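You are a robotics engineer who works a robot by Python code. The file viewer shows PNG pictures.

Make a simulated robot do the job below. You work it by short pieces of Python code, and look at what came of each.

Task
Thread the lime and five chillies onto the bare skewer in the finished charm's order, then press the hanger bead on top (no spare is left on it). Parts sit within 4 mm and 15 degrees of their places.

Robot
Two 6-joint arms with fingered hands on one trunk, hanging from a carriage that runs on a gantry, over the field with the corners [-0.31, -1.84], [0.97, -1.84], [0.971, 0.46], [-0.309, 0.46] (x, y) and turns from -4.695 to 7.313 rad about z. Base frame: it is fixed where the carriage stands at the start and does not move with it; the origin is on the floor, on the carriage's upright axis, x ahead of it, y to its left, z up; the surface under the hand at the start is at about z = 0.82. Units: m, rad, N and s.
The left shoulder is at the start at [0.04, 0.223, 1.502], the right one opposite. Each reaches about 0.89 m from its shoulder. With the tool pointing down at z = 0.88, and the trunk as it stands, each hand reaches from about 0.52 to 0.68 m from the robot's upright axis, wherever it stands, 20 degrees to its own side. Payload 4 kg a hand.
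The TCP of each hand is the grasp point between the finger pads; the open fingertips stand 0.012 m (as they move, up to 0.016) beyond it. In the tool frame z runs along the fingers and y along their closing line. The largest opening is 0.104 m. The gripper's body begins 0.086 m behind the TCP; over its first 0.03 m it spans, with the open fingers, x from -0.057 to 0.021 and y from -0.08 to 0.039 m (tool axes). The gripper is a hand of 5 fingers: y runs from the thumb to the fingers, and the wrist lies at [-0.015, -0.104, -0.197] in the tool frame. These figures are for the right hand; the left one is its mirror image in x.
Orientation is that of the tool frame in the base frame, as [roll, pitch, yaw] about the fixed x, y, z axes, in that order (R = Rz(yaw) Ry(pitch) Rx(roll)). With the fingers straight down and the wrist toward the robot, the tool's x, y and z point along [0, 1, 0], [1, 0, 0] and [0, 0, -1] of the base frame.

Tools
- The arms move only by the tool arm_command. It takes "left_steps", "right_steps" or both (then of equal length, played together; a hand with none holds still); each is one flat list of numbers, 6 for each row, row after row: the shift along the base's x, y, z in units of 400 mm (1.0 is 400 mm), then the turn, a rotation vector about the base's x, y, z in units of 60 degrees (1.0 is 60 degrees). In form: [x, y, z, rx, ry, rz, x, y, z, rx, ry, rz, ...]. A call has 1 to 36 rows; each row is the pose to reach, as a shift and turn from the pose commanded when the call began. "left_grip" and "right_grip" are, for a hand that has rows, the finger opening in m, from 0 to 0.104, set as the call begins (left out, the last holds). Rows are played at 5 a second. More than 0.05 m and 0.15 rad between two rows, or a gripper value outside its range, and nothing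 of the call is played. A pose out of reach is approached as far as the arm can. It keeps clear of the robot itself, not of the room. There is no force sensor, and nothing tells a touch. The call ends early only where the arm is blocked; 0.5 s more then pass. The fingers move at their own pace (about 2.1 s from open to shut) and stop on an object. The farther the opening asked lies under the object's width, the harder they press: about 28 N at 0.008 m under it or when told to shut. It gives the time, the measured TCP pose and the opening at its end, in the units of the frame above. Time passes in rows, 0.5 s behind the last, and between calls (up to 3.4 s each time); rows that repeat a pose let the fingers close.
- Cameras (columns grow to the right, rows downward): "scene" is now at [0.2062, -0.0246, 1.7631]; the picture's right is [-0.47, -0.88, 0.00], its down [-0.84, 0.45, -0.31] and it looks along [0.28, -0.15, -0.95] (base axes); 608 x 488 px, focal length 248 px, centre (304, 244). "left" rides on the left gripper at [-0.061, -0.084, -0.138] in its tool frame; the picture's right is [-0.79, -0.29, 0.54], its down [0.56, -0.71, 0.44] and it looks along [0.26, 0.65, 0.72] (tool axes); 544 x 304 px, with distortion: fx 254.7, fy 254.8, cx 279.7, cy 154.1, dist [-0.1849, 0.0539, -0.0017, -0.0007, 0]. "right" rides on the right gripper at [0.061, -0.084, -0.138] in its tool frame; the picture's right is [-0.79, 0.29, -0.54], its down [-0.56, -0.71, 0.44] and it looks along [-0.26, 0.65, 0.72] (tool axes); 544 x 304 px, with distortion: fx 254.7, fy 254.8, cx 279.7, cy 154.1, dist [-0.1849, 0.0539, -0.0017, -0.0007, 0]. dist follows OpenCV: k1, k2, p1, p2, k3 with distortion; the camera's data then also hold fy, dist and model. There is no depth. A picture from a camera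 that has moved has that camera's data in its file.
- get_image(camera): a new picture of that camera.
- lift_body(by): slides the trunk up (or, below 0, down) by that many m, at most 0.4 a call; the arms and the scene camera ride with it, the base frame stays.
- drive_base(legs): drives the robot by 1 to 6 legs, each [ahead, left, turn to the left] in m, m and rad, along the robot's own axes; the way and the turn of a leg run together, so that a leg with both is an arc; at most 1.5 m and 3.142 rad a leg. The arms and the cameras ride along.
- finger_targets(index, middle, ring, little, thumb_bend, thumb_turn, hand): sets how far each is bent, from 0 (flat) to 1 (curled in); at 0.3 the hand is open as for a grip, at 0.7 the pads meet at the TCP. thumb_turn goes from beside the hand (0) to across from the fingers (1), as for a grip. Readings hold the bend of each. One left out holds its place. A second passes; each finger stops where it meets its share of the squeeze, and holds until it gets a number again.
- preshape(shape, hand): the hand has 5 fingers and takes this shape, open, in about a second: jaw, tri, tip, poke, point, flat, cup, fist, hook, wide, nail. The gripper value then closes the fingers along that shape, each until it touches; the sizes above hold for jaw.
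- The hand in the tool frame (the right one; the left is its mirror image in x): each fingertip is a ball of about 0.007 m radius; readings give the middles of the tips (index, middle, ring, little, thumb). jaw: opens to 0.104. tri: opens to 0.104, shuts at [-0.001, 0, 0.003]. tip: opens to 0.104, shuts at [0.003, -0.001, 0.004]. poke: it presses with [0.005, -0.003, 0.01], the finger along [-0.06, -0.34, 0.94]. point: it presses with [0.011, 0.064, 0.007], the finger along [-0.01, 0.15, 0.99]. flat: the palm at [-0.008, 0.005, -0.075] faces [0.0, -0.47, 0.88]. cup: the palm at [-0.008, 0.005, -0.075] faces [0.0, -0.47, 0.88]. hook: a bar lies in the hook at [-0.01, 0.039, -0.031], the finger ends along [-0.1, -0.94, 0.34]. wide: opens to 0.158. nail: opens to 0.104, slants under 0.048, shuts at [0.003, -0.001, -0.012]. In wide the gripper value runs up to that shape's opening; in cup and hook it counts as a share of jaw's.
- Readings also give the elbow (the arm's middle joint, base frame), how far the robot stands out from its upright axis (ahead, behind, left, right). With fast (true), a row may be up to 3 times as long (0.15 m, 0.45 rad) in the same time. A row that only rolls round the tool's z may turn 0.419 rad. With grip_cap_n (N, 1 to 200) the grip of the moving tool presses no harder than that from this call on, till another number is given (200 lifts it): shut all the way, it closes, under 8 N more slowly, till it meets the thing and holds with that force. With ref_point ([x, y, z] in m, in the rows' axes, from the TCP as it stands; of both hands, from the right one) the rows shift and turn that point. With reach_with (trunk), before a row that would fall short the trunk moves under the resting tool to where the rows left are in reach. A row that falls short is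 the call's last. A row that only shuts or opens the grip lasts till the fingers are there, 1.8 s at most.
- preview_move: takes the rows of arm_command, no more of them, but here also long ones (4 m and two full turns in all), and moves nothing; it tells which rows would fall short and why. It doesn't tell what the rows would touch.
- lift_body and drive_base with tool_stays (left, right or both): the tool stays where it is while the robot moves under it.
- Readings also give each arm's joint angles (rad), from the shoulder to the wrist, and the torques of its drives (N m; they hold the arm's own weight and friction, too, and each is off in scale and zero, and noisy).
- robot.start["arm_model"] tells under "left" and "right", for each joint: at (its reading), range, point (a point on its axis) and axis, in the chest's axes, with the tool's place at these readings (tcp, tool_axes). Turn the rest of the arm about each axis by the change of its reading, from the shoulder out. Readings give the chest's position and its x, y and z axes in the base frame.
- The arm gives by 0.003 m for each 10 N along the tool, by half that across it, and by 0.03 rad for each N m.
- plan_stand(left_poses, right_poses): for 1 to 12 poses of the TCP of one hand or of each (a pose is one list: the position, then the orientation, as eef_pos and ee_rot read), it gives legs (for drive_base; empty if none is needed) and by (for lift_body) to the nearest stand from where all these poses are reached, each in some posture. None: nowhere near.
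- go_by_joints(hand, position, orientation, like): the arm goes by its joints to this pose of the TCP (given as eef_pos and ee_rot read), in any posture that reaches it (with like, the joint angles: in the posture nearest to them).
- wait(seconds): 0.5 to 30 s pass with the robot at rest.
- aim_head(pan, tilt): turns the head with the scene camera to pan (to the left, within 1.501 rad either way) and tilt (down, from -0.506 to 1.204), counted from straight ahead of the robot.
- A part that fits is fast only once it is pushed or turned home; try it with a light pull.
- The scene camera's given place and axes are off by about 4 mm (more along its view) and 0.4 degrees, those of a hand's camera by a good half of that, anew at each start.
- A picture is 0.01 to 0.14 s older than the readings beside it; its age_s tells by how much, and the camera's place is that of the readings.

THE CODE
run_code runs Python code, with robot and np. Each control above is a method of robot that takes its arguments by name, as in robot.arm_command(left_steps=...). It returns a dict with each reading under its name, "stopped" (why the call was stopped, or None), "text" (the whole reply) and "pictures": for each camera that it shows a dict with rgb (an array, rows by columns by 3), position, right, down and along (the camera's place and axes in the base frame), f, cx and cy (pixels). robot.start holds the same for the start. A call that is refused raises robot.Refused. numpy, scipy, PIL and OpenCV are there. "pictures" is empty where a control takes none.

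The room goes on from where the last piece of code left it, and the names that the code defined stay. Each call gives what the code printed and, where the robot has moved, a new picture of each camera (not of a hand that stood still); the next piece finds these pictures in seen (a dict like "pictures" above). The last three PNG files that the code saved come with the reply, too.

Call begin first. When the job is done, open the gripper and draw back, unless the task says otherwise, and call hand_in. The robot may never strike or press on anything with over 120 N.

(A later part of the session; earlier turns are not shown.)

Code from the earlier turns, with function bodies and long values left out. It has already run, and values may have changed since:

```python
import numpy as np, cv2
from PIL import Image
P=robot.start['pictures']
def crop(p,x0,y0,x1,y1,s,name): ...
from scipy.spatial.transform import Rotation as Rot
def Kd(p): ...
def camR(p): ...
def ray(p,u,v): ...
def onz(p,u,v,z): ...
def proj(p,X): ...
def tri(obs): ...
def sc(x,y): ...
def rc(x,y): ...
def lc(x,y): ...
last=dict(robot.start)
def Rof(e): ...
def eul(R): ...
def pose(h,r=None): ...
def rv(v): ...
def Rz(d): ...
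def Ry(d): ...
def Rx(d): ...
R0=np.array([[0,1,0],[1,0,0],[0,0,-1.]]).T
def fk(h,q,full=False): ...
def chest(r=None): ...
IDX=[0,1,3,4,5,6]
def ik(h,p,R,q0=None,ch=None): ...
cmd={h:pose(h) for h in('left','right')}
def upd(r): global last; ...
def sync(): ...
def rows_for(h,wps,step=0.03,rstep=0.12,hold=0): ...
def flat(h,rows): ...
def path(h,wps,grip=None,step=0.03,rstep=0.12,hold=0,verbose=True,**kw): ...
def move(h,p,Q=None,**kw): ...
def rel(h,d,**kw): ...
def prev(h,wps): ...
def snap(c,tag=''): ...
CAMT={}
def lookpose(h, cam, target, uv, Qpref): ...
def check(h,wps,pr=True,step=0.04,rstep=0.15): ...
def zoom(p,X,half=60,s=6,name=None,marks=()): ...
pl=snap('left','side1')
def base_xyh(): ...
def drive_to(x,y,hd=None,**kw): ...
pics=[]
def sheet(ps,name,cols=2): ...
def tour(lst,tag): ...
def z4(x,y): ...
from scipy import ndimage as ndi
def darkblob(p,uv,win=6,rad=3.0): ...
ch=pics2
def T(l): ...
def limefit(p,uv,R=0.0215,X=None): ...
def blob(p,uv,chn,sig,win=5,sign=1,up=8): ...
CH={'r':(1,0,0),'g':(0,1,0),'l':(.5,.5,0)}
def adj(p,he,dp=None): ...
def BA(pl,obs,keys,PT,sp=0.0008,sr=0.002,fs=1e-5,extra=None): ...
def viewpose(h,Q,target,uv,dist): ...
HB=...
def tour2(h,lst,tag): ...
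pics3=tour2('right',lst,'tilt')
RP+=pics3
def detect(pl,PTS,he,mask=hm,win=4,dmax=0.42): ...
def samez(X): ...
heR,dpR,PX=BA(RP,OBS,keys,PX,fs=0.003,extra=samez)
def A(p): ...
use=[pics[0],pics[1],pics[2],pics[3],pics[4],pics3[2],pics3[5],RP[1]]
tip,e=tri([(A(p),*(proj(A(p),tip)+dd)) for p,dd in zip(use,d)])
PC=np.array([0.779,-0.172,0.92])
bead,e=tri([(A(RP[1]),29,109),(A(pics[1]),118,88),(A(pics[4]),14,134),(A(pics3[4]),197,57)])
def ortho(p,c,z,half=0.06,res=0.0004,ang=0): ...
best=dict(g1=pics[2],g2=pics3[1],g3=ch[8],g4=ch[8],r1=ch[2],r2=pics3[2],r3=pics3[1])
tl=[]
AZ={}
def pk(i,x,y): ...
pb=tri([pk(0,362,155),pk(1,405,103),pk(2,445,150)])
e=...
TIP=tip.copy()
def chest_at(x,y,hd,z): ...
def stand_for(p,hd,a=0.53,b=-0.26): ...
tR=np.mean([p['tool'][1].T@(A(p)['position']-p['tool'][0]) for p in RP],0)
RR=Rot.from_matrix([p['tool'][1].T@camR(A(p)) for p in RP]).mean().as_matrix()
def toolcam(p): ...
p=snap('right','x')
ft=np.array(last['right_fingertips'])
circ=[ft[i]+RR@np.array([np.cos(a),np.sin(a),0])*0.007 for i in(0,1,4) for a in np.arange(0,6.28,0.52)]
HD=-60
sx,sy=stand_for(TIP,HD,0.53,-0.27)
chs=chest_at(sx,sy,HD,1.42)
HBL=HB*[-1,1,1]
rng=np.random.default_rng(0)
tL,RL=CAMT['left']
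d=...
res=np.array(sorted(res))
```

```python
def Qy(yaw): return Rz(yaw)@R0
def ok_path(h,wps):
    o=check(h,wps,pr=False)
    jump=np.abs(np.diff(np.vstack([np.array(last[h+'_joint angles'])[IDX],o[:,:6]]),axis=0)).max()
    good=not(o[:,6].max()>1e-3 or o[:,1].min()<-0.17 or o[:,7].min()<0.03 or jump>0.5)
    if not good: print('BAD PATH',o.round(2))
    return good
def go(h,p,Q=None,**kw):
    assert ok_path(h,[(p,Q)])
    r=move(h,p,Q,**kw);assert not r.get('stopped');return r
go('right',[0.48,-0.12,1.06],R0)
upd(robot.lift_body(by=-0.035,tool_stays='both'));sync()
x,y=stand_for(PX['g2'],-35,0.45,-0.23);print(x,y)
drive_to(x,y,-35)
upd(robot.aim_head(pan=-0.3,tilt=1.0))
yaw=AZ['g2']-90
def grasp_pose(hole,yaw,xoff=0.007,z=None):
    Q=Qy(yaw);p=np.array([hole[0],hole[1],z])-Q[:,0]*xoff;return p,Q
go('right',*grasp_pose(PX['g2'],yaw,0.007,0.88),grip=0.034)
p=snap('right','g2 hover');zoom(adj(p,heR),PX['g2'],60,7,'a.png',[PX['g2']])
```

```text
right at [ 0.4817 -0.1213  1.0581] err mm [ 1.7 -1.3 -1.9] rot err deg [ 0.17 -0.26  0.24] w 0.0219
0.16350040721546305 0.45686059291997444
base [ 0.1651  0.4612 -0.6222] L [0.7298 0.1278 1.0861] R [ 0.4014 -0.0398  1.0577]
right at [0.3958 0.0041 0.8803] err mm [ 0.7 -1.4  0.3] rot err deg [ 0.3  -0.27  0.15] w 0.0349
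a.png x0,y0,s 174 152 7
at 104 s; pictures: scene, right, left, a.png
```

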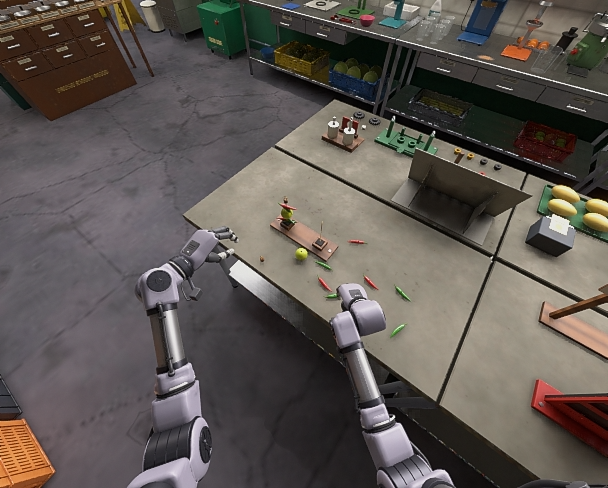

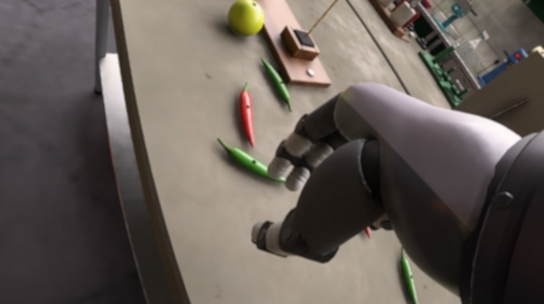

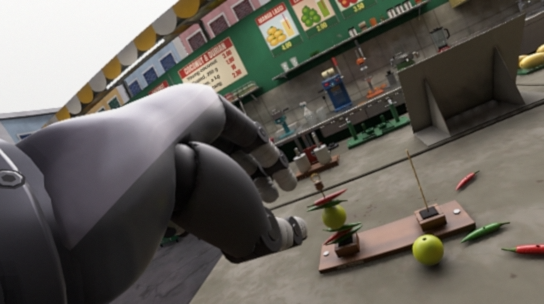

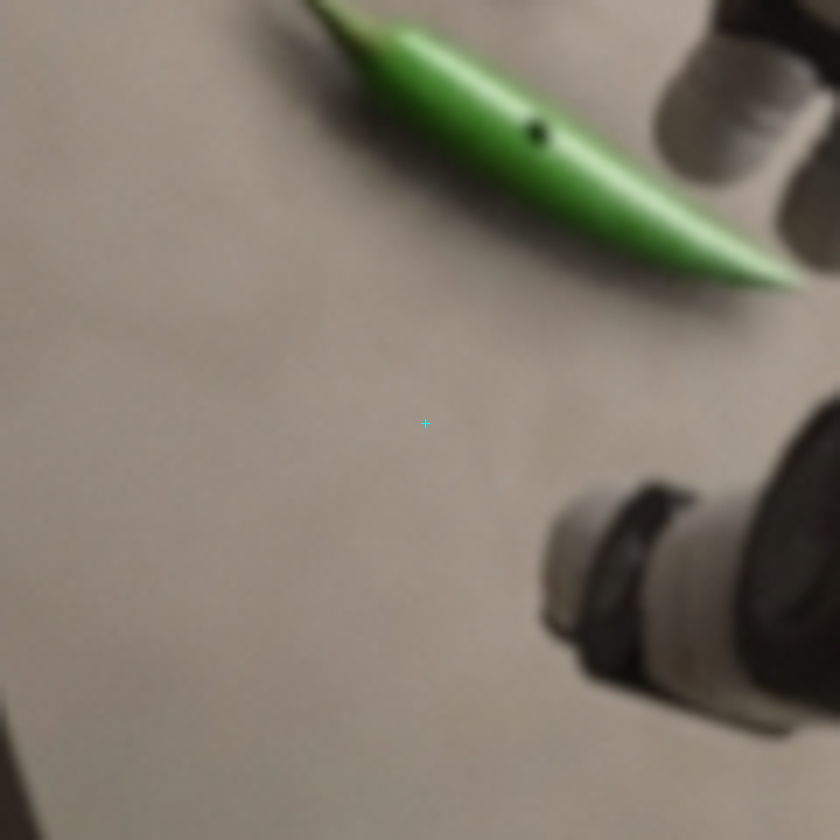

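```python
print(last['robot x, y, heading'],chest()[0],base_xyh())
pa=adj(p,heR)
print(p['position'],pose('right')[0]+pose('right')[1]@tR)
for k,uv in dict(g2=(250.3,170.5),r2=(247,106),g1=(278,85),screw=(311,73),limehole=(245,4)).items():
    print(k,proj(pa,PX[k]).round(1),uv,onz(pa,*uv,PX[k][2]),PX[k])
zoom(pa,(272,120),130,4,'a.png',[PX[k] for k in PX if k not in('g4',)])
```

```text
[0.1643, 0.4584, -0.624] [0.1651 0.461  1.4218] (np.float64(0.1651), np.float64(0.461), np.float64(-0.6225395671891603))
[0.3792 0.1048 1.0171] [0.3762 0.1087 1.0208]
g2 [234.3 211.9] (250.3, 170.5) [ 0.4325 -0.0189  0.8305] [0.4002 0.0103 0.8305]
r2 [247.  105.5] (247, 106) [ 0.5031 -0.0431  0.8305] [ 0.5037 -0.0434  0.8305]
g1 [280.3  81.4] (278, 85) [ 0.5344 -0.1015  0.8301] [ 0.5405 -0.1082  0.8301]
screw [310.1  71.4] (311, 73) [ 0.5577 -0.1725  0.8344] [ 0.5606 -0.1724  0.8344]
limehole [253.3   3.3] (245, 4) [ 0.6325 -0.0705  0.8652] [ 0.6394 -0.0858  0.8652]
a.png x0,y0,s 142 -10 4
at 104 s; pictures: a.png
```

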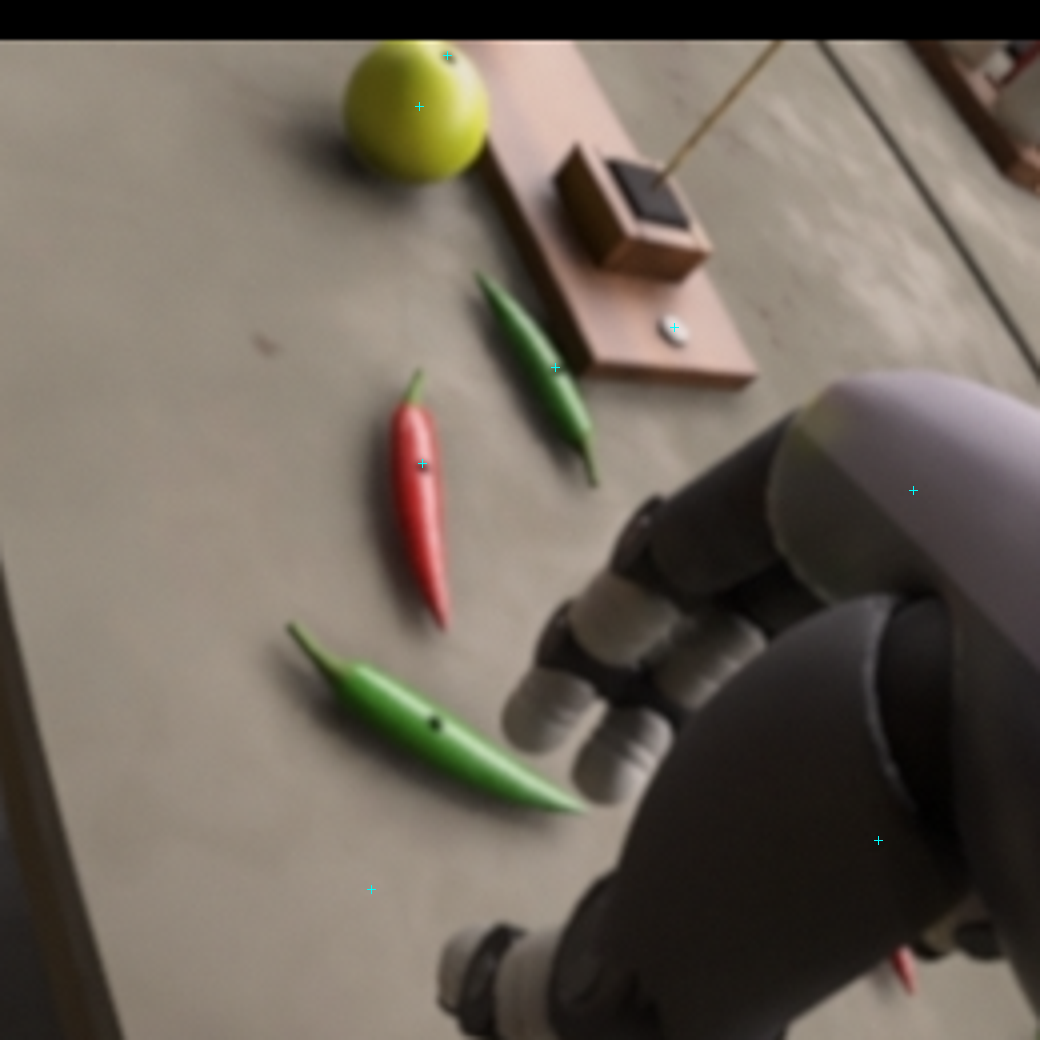

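```python
upd(robot.wait(seconds=2))
p2=snap('right','g2 hover2');pa2=adj(p2,heR)
def chilli(pa,guess,col,zt=0.8304,win=8):
    dist=np.linalg.norm(guess-pa['position'])
    c,st=blob(pa,proj(pa,guess),CH[col],max(1.1,0.0013*255/dist),win);X=onz(pa,*c,zt)
    o=ortho(pa,X,zt-0.0052).copy();f=o.astype(float)
    m=((f.max(2)-f.min(2))/(f.max(2)+1)>0.40)&((f[...,1]>f[...,0]) if col=='g' else (f[...,0]>1.3*f[...,1]));m=ndi.binary_fill_holes(ndi.binary_closing(m,iterations=5));lab,n=ndi.label(m);m=lab==np.bincount(lab[135:165,135:165].ravel())[1:].argmax()+1
    yy,xx=np.nonzero(m);xy=np.c_[xx-149.5,149.5-yy]*0.4;near=np.linalg.norm(xy,axis=1)<22
    w,v=np.linalg.eigh(np.cov(xy[near].T));az=np.degrees(np.arctan2(v[1,1],v[0,1]))%180
    cv2.drawMarker(o,(150,150),(0,255,255),0,9)
    d=np.array([np.cos(np.radians(az)),-np.sin(np.radians(az))])*140
    cv2.line(o,tuple((150-d).astype(int)),tuple((150+d).astype(int)),(255,255,0),1)
    return X,az,c,o
g=np.array([0.4325,-0.0189,0.8304])
a=chilli(pa,g,'g');b=chilli(pa2,g,'g');print(a[:3],b[:3])
sheet([a[3],b[3]],'a.png')
```

```text
(array([ 0.4325, -0.0187,  0.8304]), np.float64(43.663614647670585), array([250.0934, 170.6342])) (array([ 0.4405, -0.0256,  0.8304]), np.float64(45.350303987003535), array([253.2054, 161.7131]))
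at 106 s; pictures: scene, a.png
```

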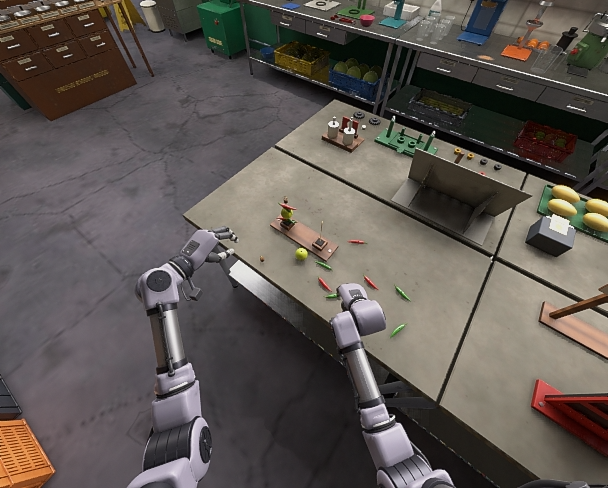

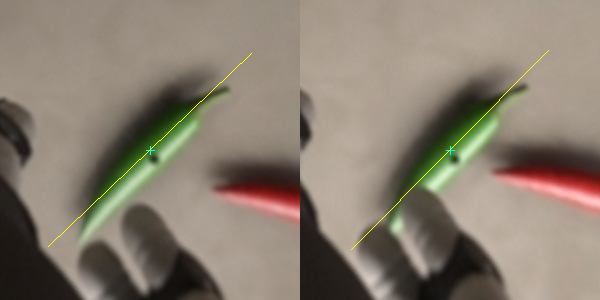

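```python
g=b[0]
for i in range(2):
    upd(robot.wait(seconds=1.5));p3=snap('right','g2 hover3');c=chilli(adj(p3,heR),g,'g');print(last['t'],c[:3])
zoom(adj(p3,heR),(272,120),130,4,'a.png',[PX[k] for k in PX if k not in('g4',)]);
```

```text
107.9 (array([ 0.4405, -0.0256,  0.8304]), np.float64(45.140147840875876), array([253.2147, 161.6856]))
109.4 (array([ 0.4405, -0.0256,  0.8304]), np.float64(45.03894658119079), array([253.2016, 161.6939]))
a.png x0,y0,s 142 -10 4
at 109 s; pictures: scene, a.png
```

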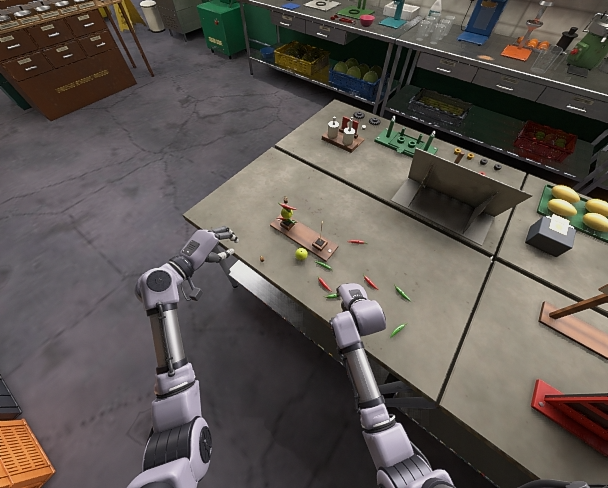

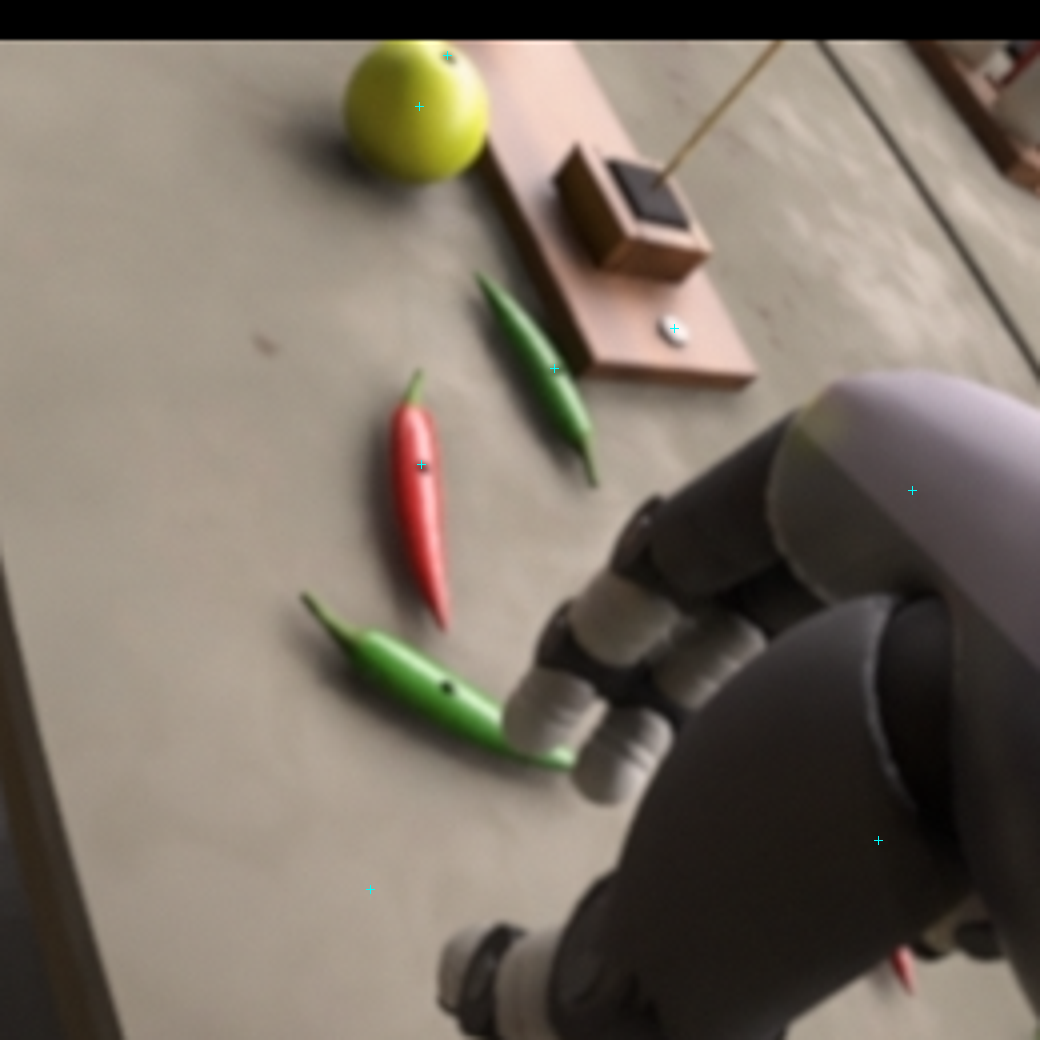

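```python
PX['g2']=c[0].copy();yaw=44.5-90
go('right',*grasp_pose(PX['g2'],yaw,0.009,0.88),grip=0.024)
go('right',*grasp_pose(PX['g2'],yaw,0.009,0.846),step=0.015,hold=2)
def cmdcam(p,h='right'):
    t,Q=p['cmd'];q=toolcam(p);q['position']=t+Q@tR;q['right'],q['down'],q['along']=(Q@RR).T;return q
def fkpose(h):
    a,b=fk(h,last[h+'_joint angles']);c,C=chest();return C@a+c,C@b
def rsnap(tag=''):
    p=snap('right',tag);p['cmd']=cmd['right'];p['fk']=fkpose('right');p['ft']=np.array(last['right_fingertips']);p['w']=last['right_width'];return p
p=rsnap('g2 low');pa=adj(p,heR);c=chilli(pa,PX['g2'],'g');print(c[:3])
t,Q=p['tool'];print('hole in tool',Q.T@(c[0]-t),p['ft'][[0,1,4]],'fk-cmd',p['fk'][0]-p['cmd'][0])
zoom(pa,(275,195),55,8,'a.png',[PX['g2']]);
```

```text
right at [ 0.434  -0.0349  0.8796] err mm [-0.1 -3.  -0.4] rot err deg [ 0.13 -0.35 -0.1 ] w 0.0262
right at [ 0.433  -0.033   0.8463] err mm [-1.1 -1.1  0.3] rot err deg [-0.03 -0.35 -0.1 ] w 0.0236
(array([ 0.441 , -0.0269,  0.8304]), np.float64(52.02667771486337), array([252.3521, 197.1654]))
hole in tool [0.0099 0.0011 0.0159] [[ 0.0071  0.0192  0.0038]
 [-0.0096  0.0186  0.0043]
 [ 0.     -0.0193  0.0023]] fk-cmd [-0.0015  0.0005 -0.0012]
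a.png x0,y0,s 220 140 8
at 112 s; pictures: scene, right, a.png
```

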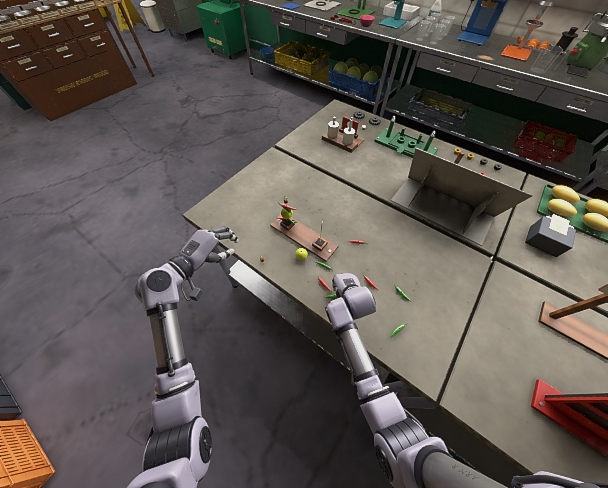

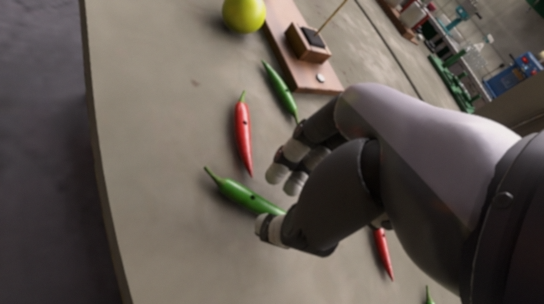

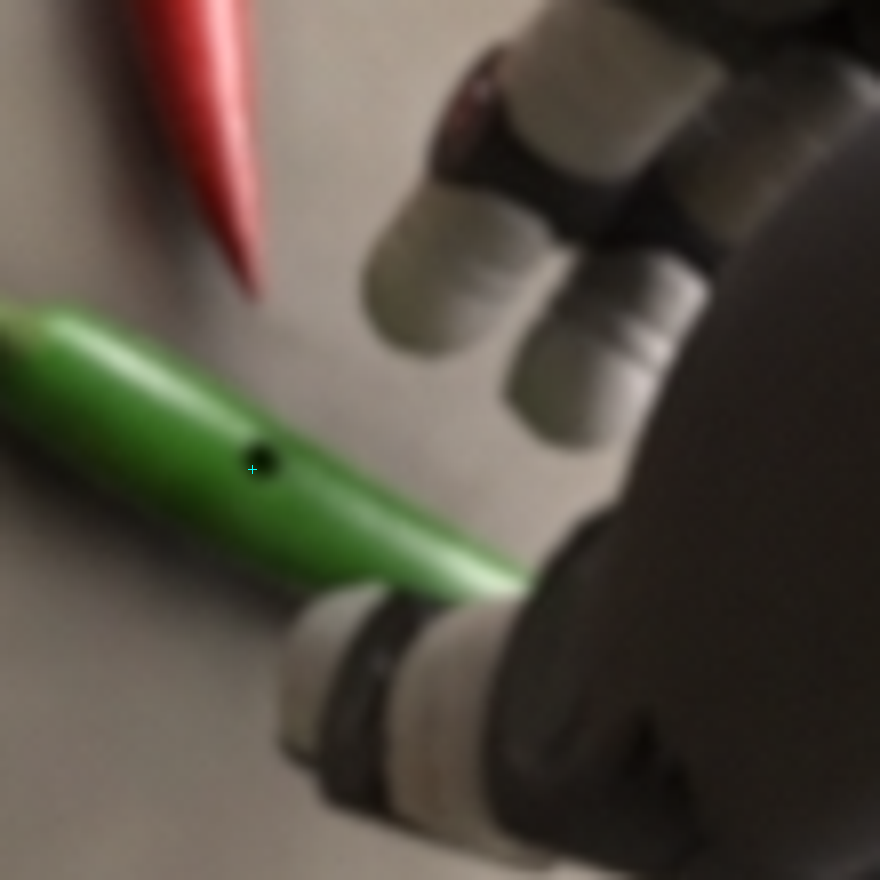

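```python
def hole_px(p,guess,col,win=6):
    return blob(p,guess,CH[col],1.9,win)[0]
def in_tool(uv,zt):
    return onz(toolcam(P['right']),*uv,zt)
p0,Q=cmd['right'];p0=p0+Q[:,1]*0.001
uv=c[2]
for z in (0.838,0.834,0.832,0.8305,0.829):
    move('right',[p0[0],p0[1],z],Q,step=0.005,hold=1,verbose=False)
    p=rsnap('desc');uv=hole_px(p,proj(cmdcam(p),PX['g2']),'g')
    print(z,'read',p['tool'][0][2],'fk',p['fk'][0][2].round(4),'uv',uv,'pred',proj(cmdcam(p),PX['g2']),'tq',last['right_joint torques'],'ftz',p['ft'][[0,1,4],2])
zoom(p,(275,195),55,8,'a.png');
```

```text
0.838 read 0.8382 fk 0.8383 uv [255.0496 195.2092] pred [258.1827 196.1656] tq [9.67, -1.81, -0.53, 8.24, -1.12, 0.56, 0.0] ftz [0.0038 0.0043 0.0023]
0.834 read 0.8327 fk 0.8329 uv [258.6286 192.9616] pred [260.9834 194.3861] tq [10.48, -0.74, -0.35, 7.67, -1.02, 0.57, 0.11] ftz [0.0038 0.0043 0.0023]
0.832 read 0.8326 fk 0.8319 uv [259.8991 193.5997] pred [262.4211 193.4718] tq [9.14, -1.57, -0.5, 7.37, -0.79, 0.33, -0.06] ftz [0.0038 0.0043 0.0029]
0.8305 read 0.8325 fk 0.8318 uv [259.139  193.0003] pred [263.5161 192.7751] tq [7.83, -0.9, -0.42, 6.09, -0.69, 0.02, -0.11] ftz [0.0038 0.0043 0.0029]
0.829 read 0.8331 fk 0.8316 uv [258.3914 194.3391] pred [264.6259 192.0687] tq [7.02, -0.79, -0.07, 4.28, -0.45, -0.11, -0.11] ftz [0.004  0.0043 0.0029]
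a.png x0,y0,s 220 140 8
at 115 s; pictures: scene, right, a.png
```

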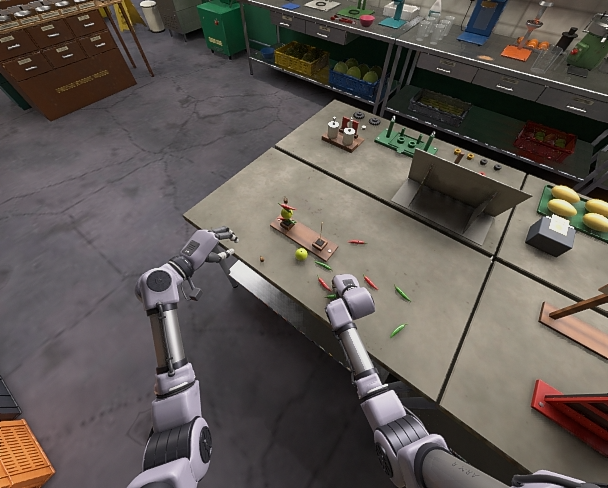

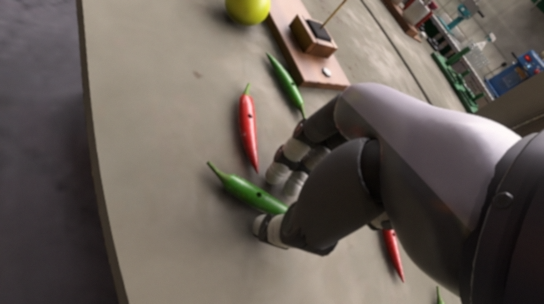

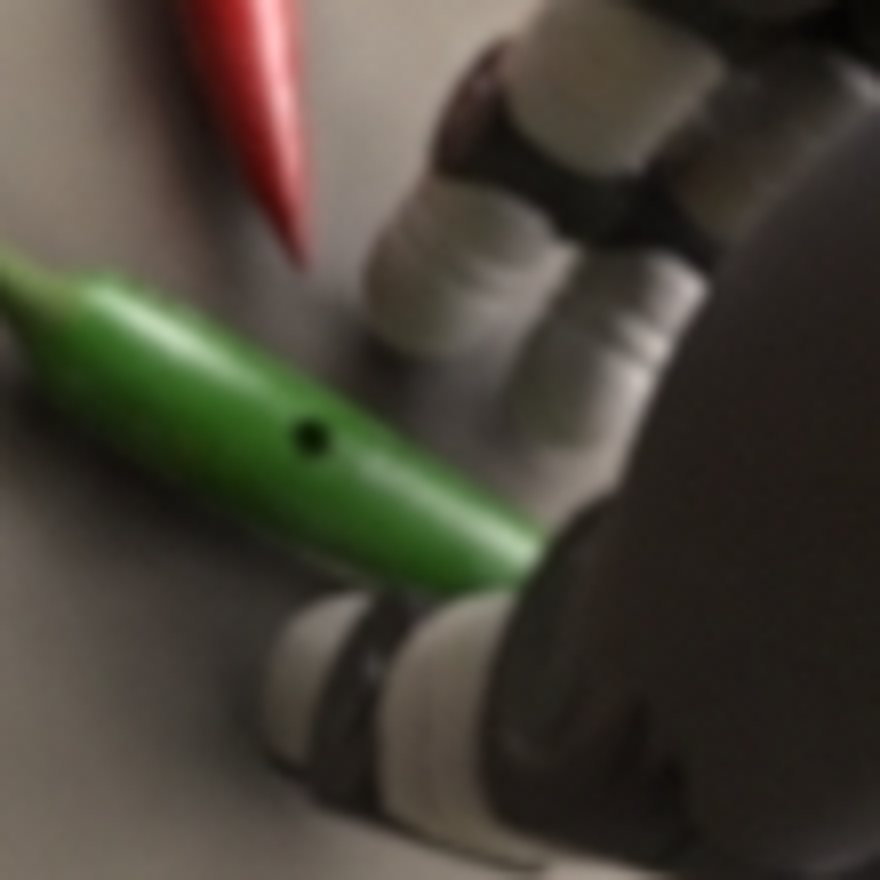

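```python
move('right',[p0[0],p0[1],0.8335],Q,hold=2)
pb_=rsnap('pre');print(hole_px(pb_,uv,'g'),last['right_joint torques'],pb_['fk'][0])
r=move('right',*cmd['right'],grip=0.0,grip_cap_n=6,hold=8)
pg=rsnap('grip');print(hole_px(pg,uv,'g'),last['right_joint torques'],pg['ft'][[0,1,4]],r['right_bend'],pg['fk'][0])
sheet([zoom(pb_,(262,195),60,5),zoom(pg,(262,195),60,5)],'a.png')
```

```text
right at [ 0.4337 -0.0332  0.8338] err mm [-1.1 -0.6  0.3] rot err deg [ 0.01 -0.39 -0.15] w 0.0255
[259.1632 192.6423] [9.42, -1.87, -0.36, 7.77, -1.07, 0.58, 0.04] [ 0.4326 -0.0321  0.8328]
right at [ 0.434  -0.0349  0.8343] err mm [-0.8 -2.3  0.8] rot err deg [-0.03 -0.43 -0.04] w 0.002
[257.371  197.6871] [9.04, -1.06, -0.06, 6.73, -0.88, 0.31, 0.0] [[ 0.0062  0.0057  0.0047]
 [-0.0099  0.0057  0.0038]
 [-0.0005 -0.0129  0.0032]] [0.69, 0.7, 1.0, 1.0, 0.67, 1.0] [ 0.4331 -0.0328  0.8343]
at 119 s; pictures: scene, right, a.png
```

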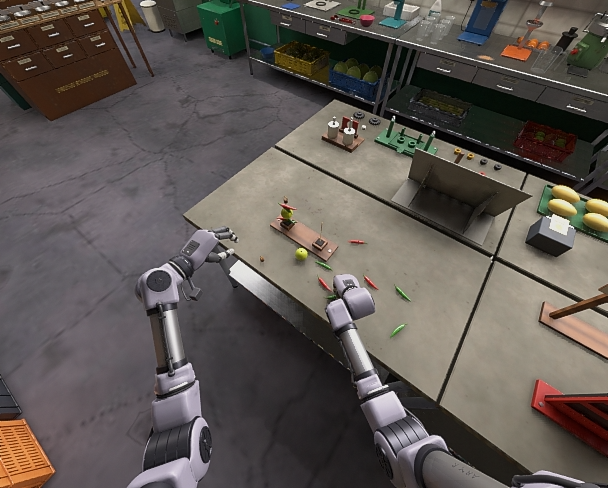

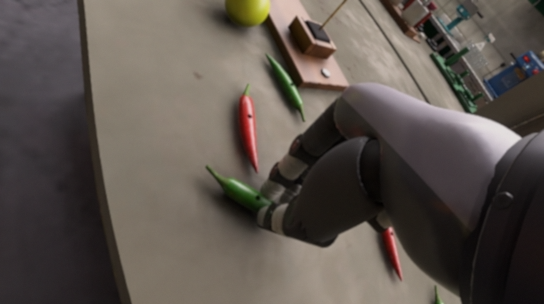

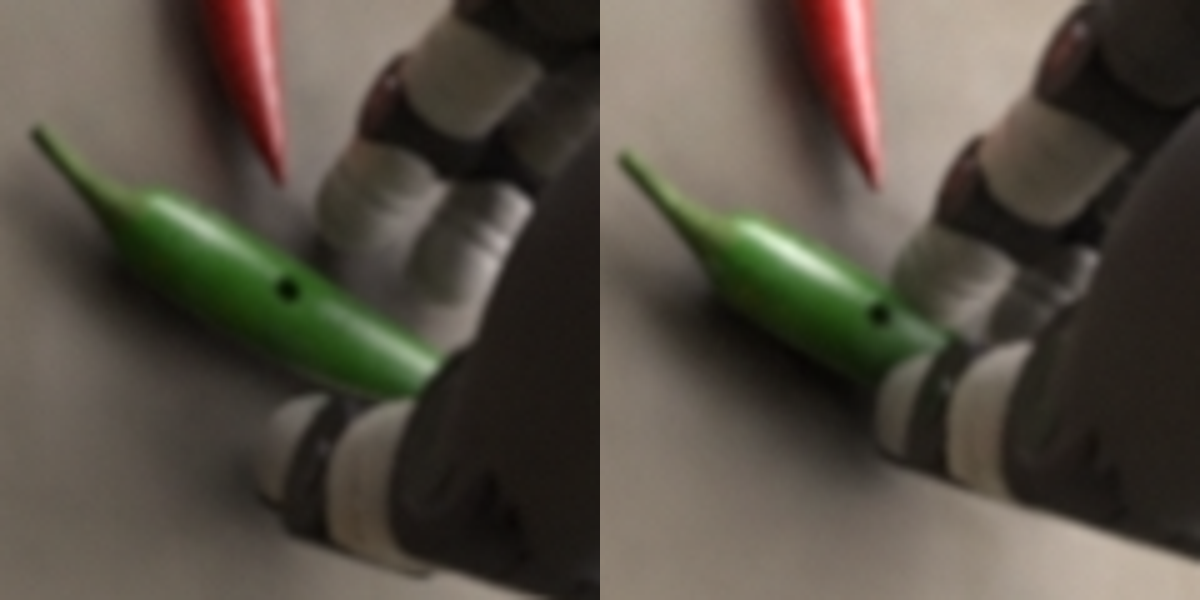

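```python
rel('right',[0,0,0.02],step=0.004,hold=2)
pg2=rsnap('lift');print(hole_px(pg2,(257,198),'g'),last['right_joint torques'],pg2['ft'][[0,1,4]],last['right_bend'])
sheet([zoom(pg,(262,195),60,5),zoom(pg2,(262,195),60,5)],'a.png')
```

```text
right at [ 0.434  -0.0351  0.8537] err mm [-0.8 -2.5  0.2] rot err deg [-0.03 -0.43 -0.1 ] w 0.0
[262.2957 200.5405] [10.13, -0.94, -0.3, 7.48, -1.05, 0.51, 0.0] [[ 0.0044  0.0003  0.0037]
 [-0.0093  0.0015  0.0032]
 [-0.0008 -0.0091  0.0037]] [0.71, 0.72, 1.0, 1.0, 0.69, 1.0]
at 120 s; pictures: scene, right, a.png
```

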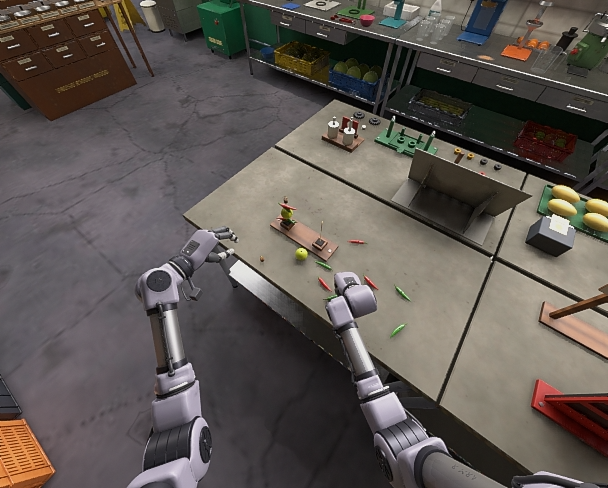

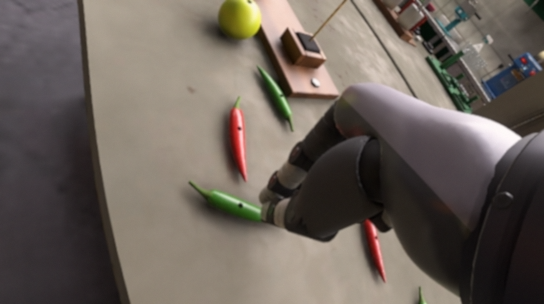

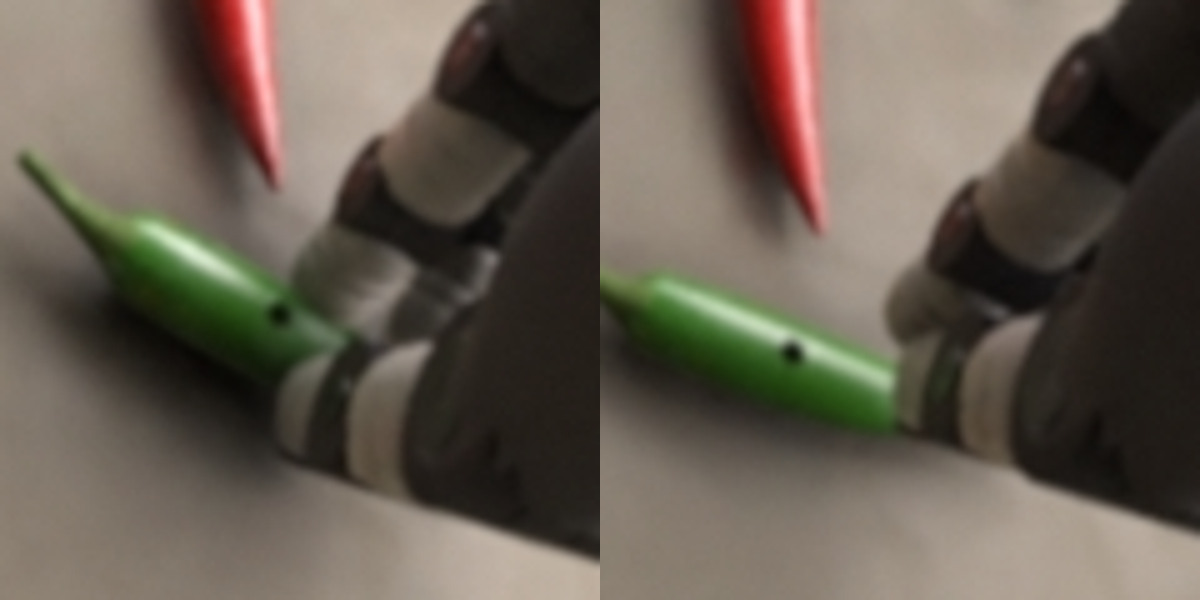

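```python
rel('right',[0,0,0.03])
upd(robot.preshape(shape='nail',hand='right'))
p=rsnap('g2 again');pa=adj(p,heR)
c=chilli(pa,PX['g2'],'g',win=12);print(c[:3]);Image.fromarray(c[3]).resize((600,600)).save('a.png')
move('right',*cmd['right'],grip=0.024,hold=8,grip_cap_n=200);print(last['right_fingertips'],last['right_bend'])
```

```text
right at [ 0.4331 -0.0334  0.883 ] err mm [-1.7 -0.8 -0.5] rot err deg [-0.11 -0.51 -0.15] w 0.0
(array([ 0.4405, -0.0199,  0.8304]), np.float64(52.41861591803958), array([224.0216, 213.9364]))
right at [ 0.4333 -0.0335  0.8828] err mm [-1.5 -0.9 -0.7] rot err deg [-0.03 -0.43 -0.1 ] w 0.0232
[[0.0083, 0.0176, -0.0119], [-0.0102, -0.0036, -0.0465], [-0.0259, -0.007, -0.0547], [-0.0416, -0.0095, -0.0615], [0.0009, -0.0198, -0.0134]] [0.72, 0.93, 0.95, 0.96, 0.5, 1.0]
at 126 s; pictures: scene, right, a.png
```

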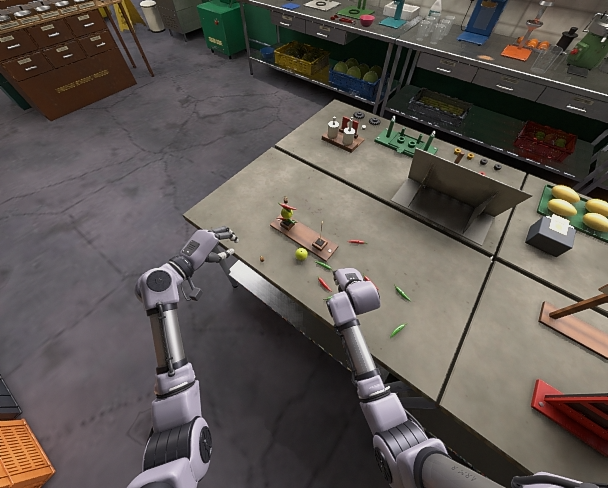

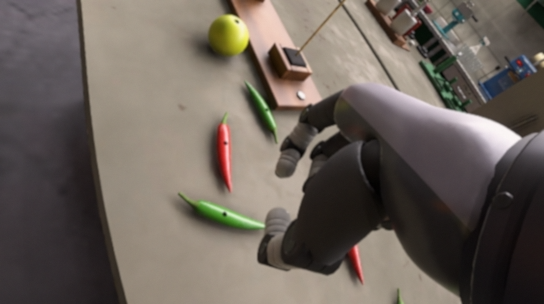

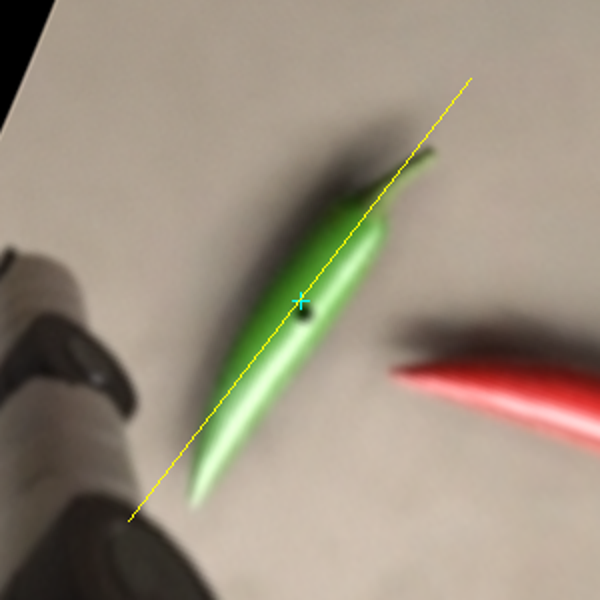

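```python
PX['g2']=c[0].copy()
def nail_pose(hole,yaw,z,xh=0.007,yh=-0.001):
    Q=Qy(yaw);return np.array([hole[0],hole[1],z])-Q[:,0]*xh-Q[:,1]*yh,Q
yaw=55-90-9
go('right',*nail_pose(PX['g2'],yaw,0.86))
go('right',*nail_pose(PX['g2'],yaw,0.832),step=0.01,hold=2)
p=rsnap('g2 low');pa=adj(p,heR);uv=hole_px(p,proj(pa,PX['g2']),'g');X=onz(pa,*uv,0.8304)
t,Q=p['tool'];print('hole in tool',Q.T@(X-t),in_tool(uv,p['fk'][0][2]-0.8304),p['ft'][[0,4]],'fk-cmd',p['fk'][0]-p['cmd'][0],last['right_joint torques'])
zoom(pa,(270,190),55,8,'a.png',[PX['g2']]);
```

```text
right at [ 0.4349 -0.0266  0.8589] err mm [-1.4 -1.  -1.1] rot err deg [-0.14 -0.31 -0.05] w 0.0236
right at [ 0.4356 -0.0257  0.833 ] err mm [-0.7 -0.1  1. ] rot err deg [-0.06 -0.39 -0.05] w 0.0236
hole in tool [ 0.0068 -0.0009  0.0026] [ 0.0076 -0.0022  0.0012] [[ 0.0083  0.0176 -0.0119]
 [ 0.0009 -0.0198 -0.0134]] fk-cmd [-0.0017  0.0014 -0.0004] [9.62, -0.69, -0.05, 8.17, -1.05, 0.59, -0.01]
a.png x0,y0,s 215 135 8
at 127 s; pictures: scene, right, a.png
```

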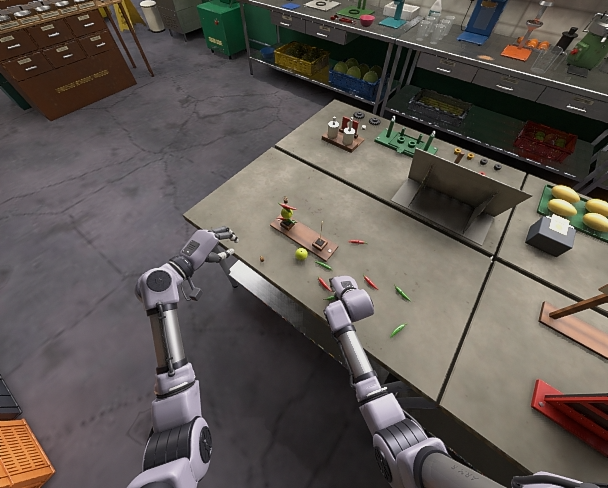

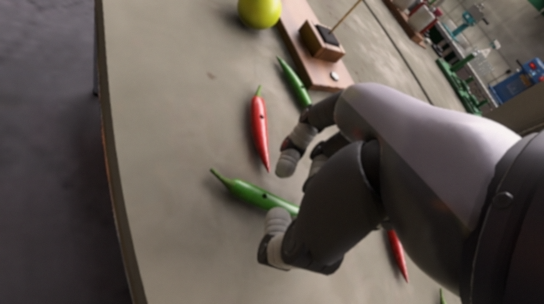

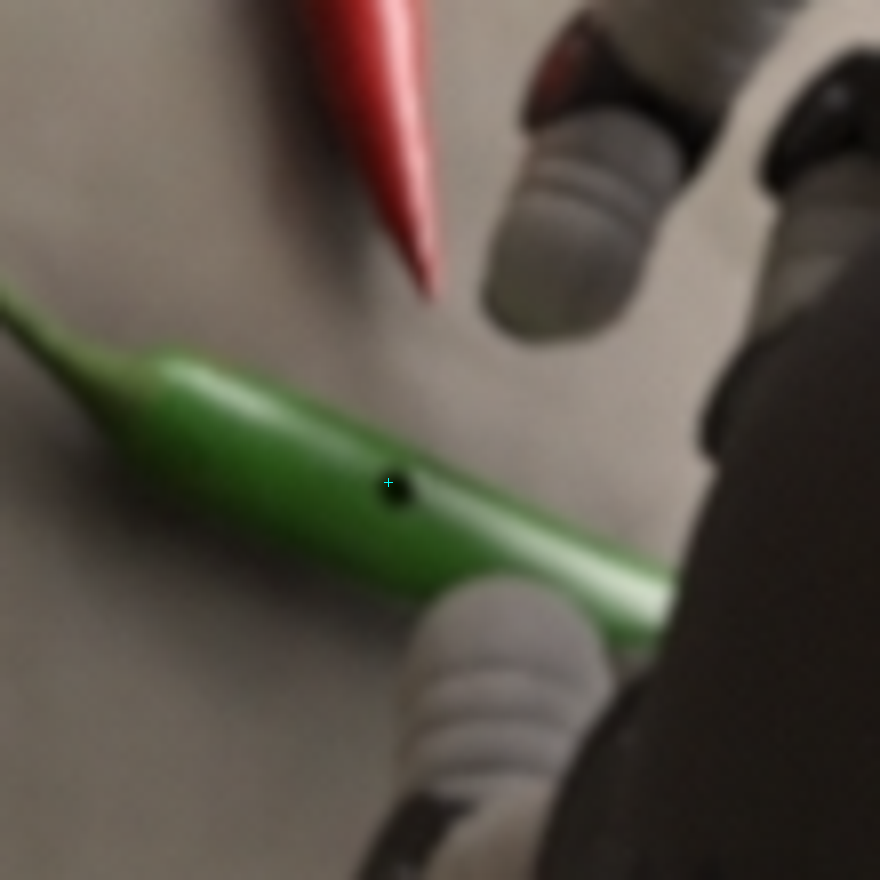

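```python
def tq(n=3):
    a=[]
    for i in range(n): a.append(upd(robot.wait(seconds=0.5))['right_joint torques'])
    return np.mean(a,0)
p0,Q=nail_pose(PX['g2'],yaw+2,0.832,xh=0.0135,yh=-0.0005)
move('right',p0,Q,hold=1)
for z in (0.824,0.820,0.818,0.8165,0.815,0.8135):
    move('right',[p0[0],p0[1],z],Q,step=0.004,hold=1,verbose=False)
    p=rsnap('desc');uv=hole_px(p,proj(cmdcam(p),PX['g2']),'g')
    T_=last['right_joint torques']
    print(z,'read',p['tool'][0][2],'fk',p['fk'][0][2].round(4),'uv',uv,'pred',proj(cmdcam(p),PX['g2']),'tq',T_,'ft',p['ft'][[0,4]].ravel())
    if T_[3]<6.7: break
zoom(p,(270,185),55,8,'a.png');
```

```text
right at [ 0.4323 -0.0314  0.832 ] err mm [ 0.5 -1.2  0. ] rot err deg [-0.   -0.43 -0.04] w 0.0236
0.824 read 0.8237 fk 0.8238 uv [261.7398 185.9602] pred [263.1595 185.4373] tq [9.18, -0.73, -0.3, 7.65, -1.01, 0.58, -0.1] ft [ 0.0083  0.0176 -0.0119  0.0009 -0.0198 -0.0134]
0.82 read 0.8197 fk 0.8193 uv [264.9513 183.5087] pred [266.2536 183.3251] tq [10.31, -0.48, -0.16, 7.4, -0.99, 0.64, 0.05] ft [ 0.0083  0.0176 -0.0119  0.0009 -0.0198 -0.0134]
0.818 read 0.8181 fk 0.8182 uv [267.3097 183.9876] pred [267.8441 182.2386] tq [9.88, -1.06, -0.46, 7.83, -1.1, 0.6, -0.01] ft [ 0.0083  0.0176 -0.0119  0.0009 -0.0198 -0.0134]
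0.8165 read 0.8168 fk 0.8153 uv [268.9605 182.8051] pred [269.0566 181.41  ] tq [10.67, -0.72, 0.07, 7.42, -0.93, 0.59, -0.04] ft [ 0.0083  0.0176 -0.0119  0.0009 -0.0198 -0.0134]
0.815 read 0.8149 fk 0.8145 uv [269.4971 182.3949] pred [270.2863 180.5693] tq [9.84, -0.72, -0.32, 7.74, -0.99, 0.52, -0.03] ft [ 0.0083  0.0176 -0.0119  0.0009 -0.0198 -0.0134]
0.8135 read 0.8155 fk 0.8137 uv [269.6734 182.4962] pred [271.5334 179.7165] tq [9.11, -0.59, -0.21, 6.66, -0.8, 0.36, -0.04] ft [ 0.0083  0.0176 -0.0119  0.0009 -0.0198 -0.0134]
a.png x0,y0,s 215 130 8
at 132 s; pictures: scene, right, a.png
```

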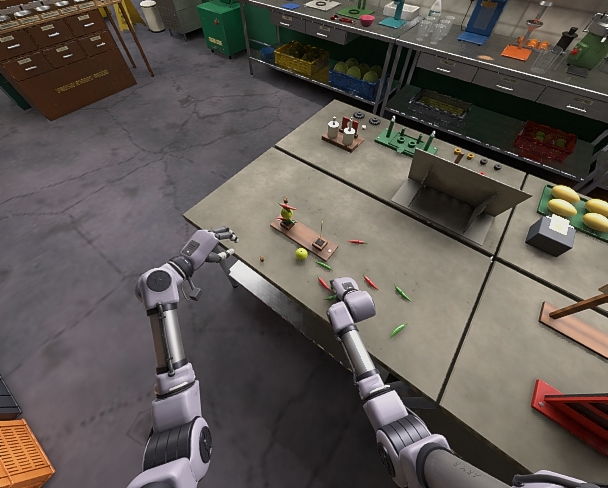

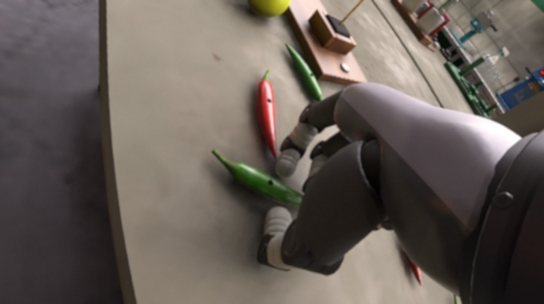

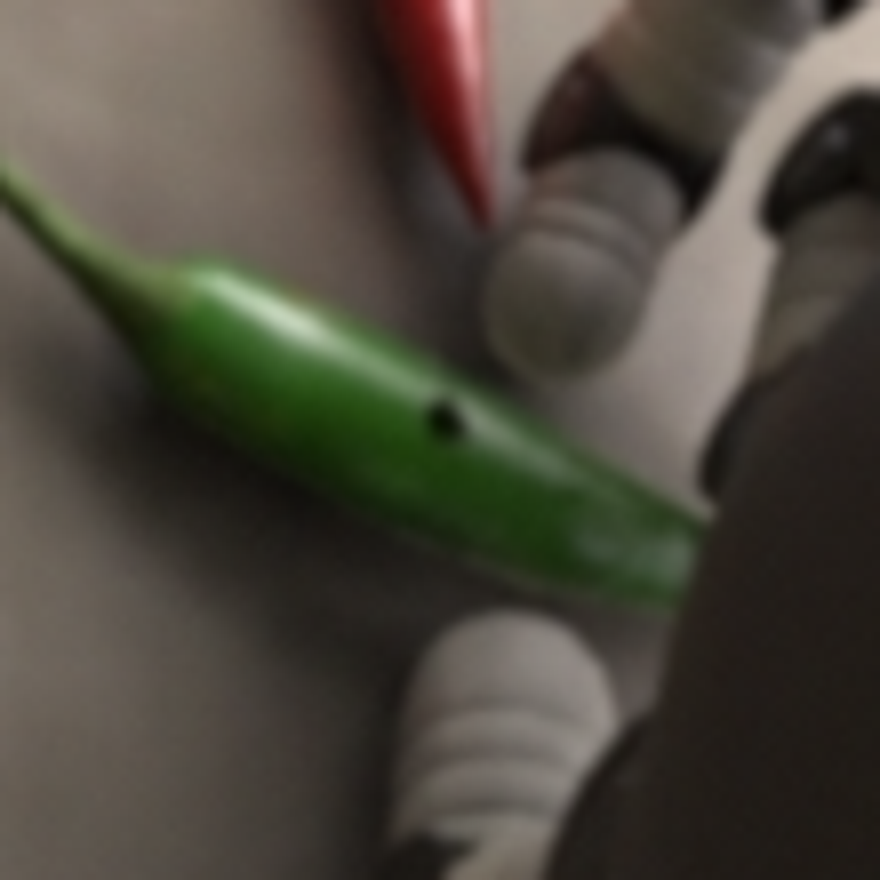

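```python
move('right',[p0[0],p0[1],0.8142],Q,hold=1)
pb_=rsnap('pre');print(hole_px(pb_,uv,'g'))
r=move('right',*cmd['right'],grip=0.0,grip_cap_n=5,hold=8)
pg=rsnap('grip');print(hole_px(pg,uv,'g'),last['right_joint torques'],pg['ft'][[0,4]],r['right_bend'],pg['fk'][0])
sheet([zoom(pb_,(262,185),60,5),zoom(pg,(262,185),60,5)],'a.png')
```

```text
right at [ 0.4319 -0.0315  0.8147] err mm [ 0.1 -1.3  0.5] rot err deg [ 0.   -0.51 -0.1 ] w 0.0238
[269.3035 182.7019]
right at [ 0.4321 -0.0307  0.8144] err mm [ 0.3 -0.5  0.2] rot err deg [ 0.04 -0.47 -0.04] w 0.0083
[269.4424 186.2545] [9.11, -1.02, -0.43, 6.73, -1.0, 0.36, 0.0] [[ 0.0066  0.0081 -0.0127]
 [ 0.0012 -0.0137 -0.014 ]] [0.75, 0.99, 1.0, 1.0, 0.5, 1.0] [ 0.4316 -0.0293  0.815 ]
at 135 s; pictures: scene, right, a.png
```

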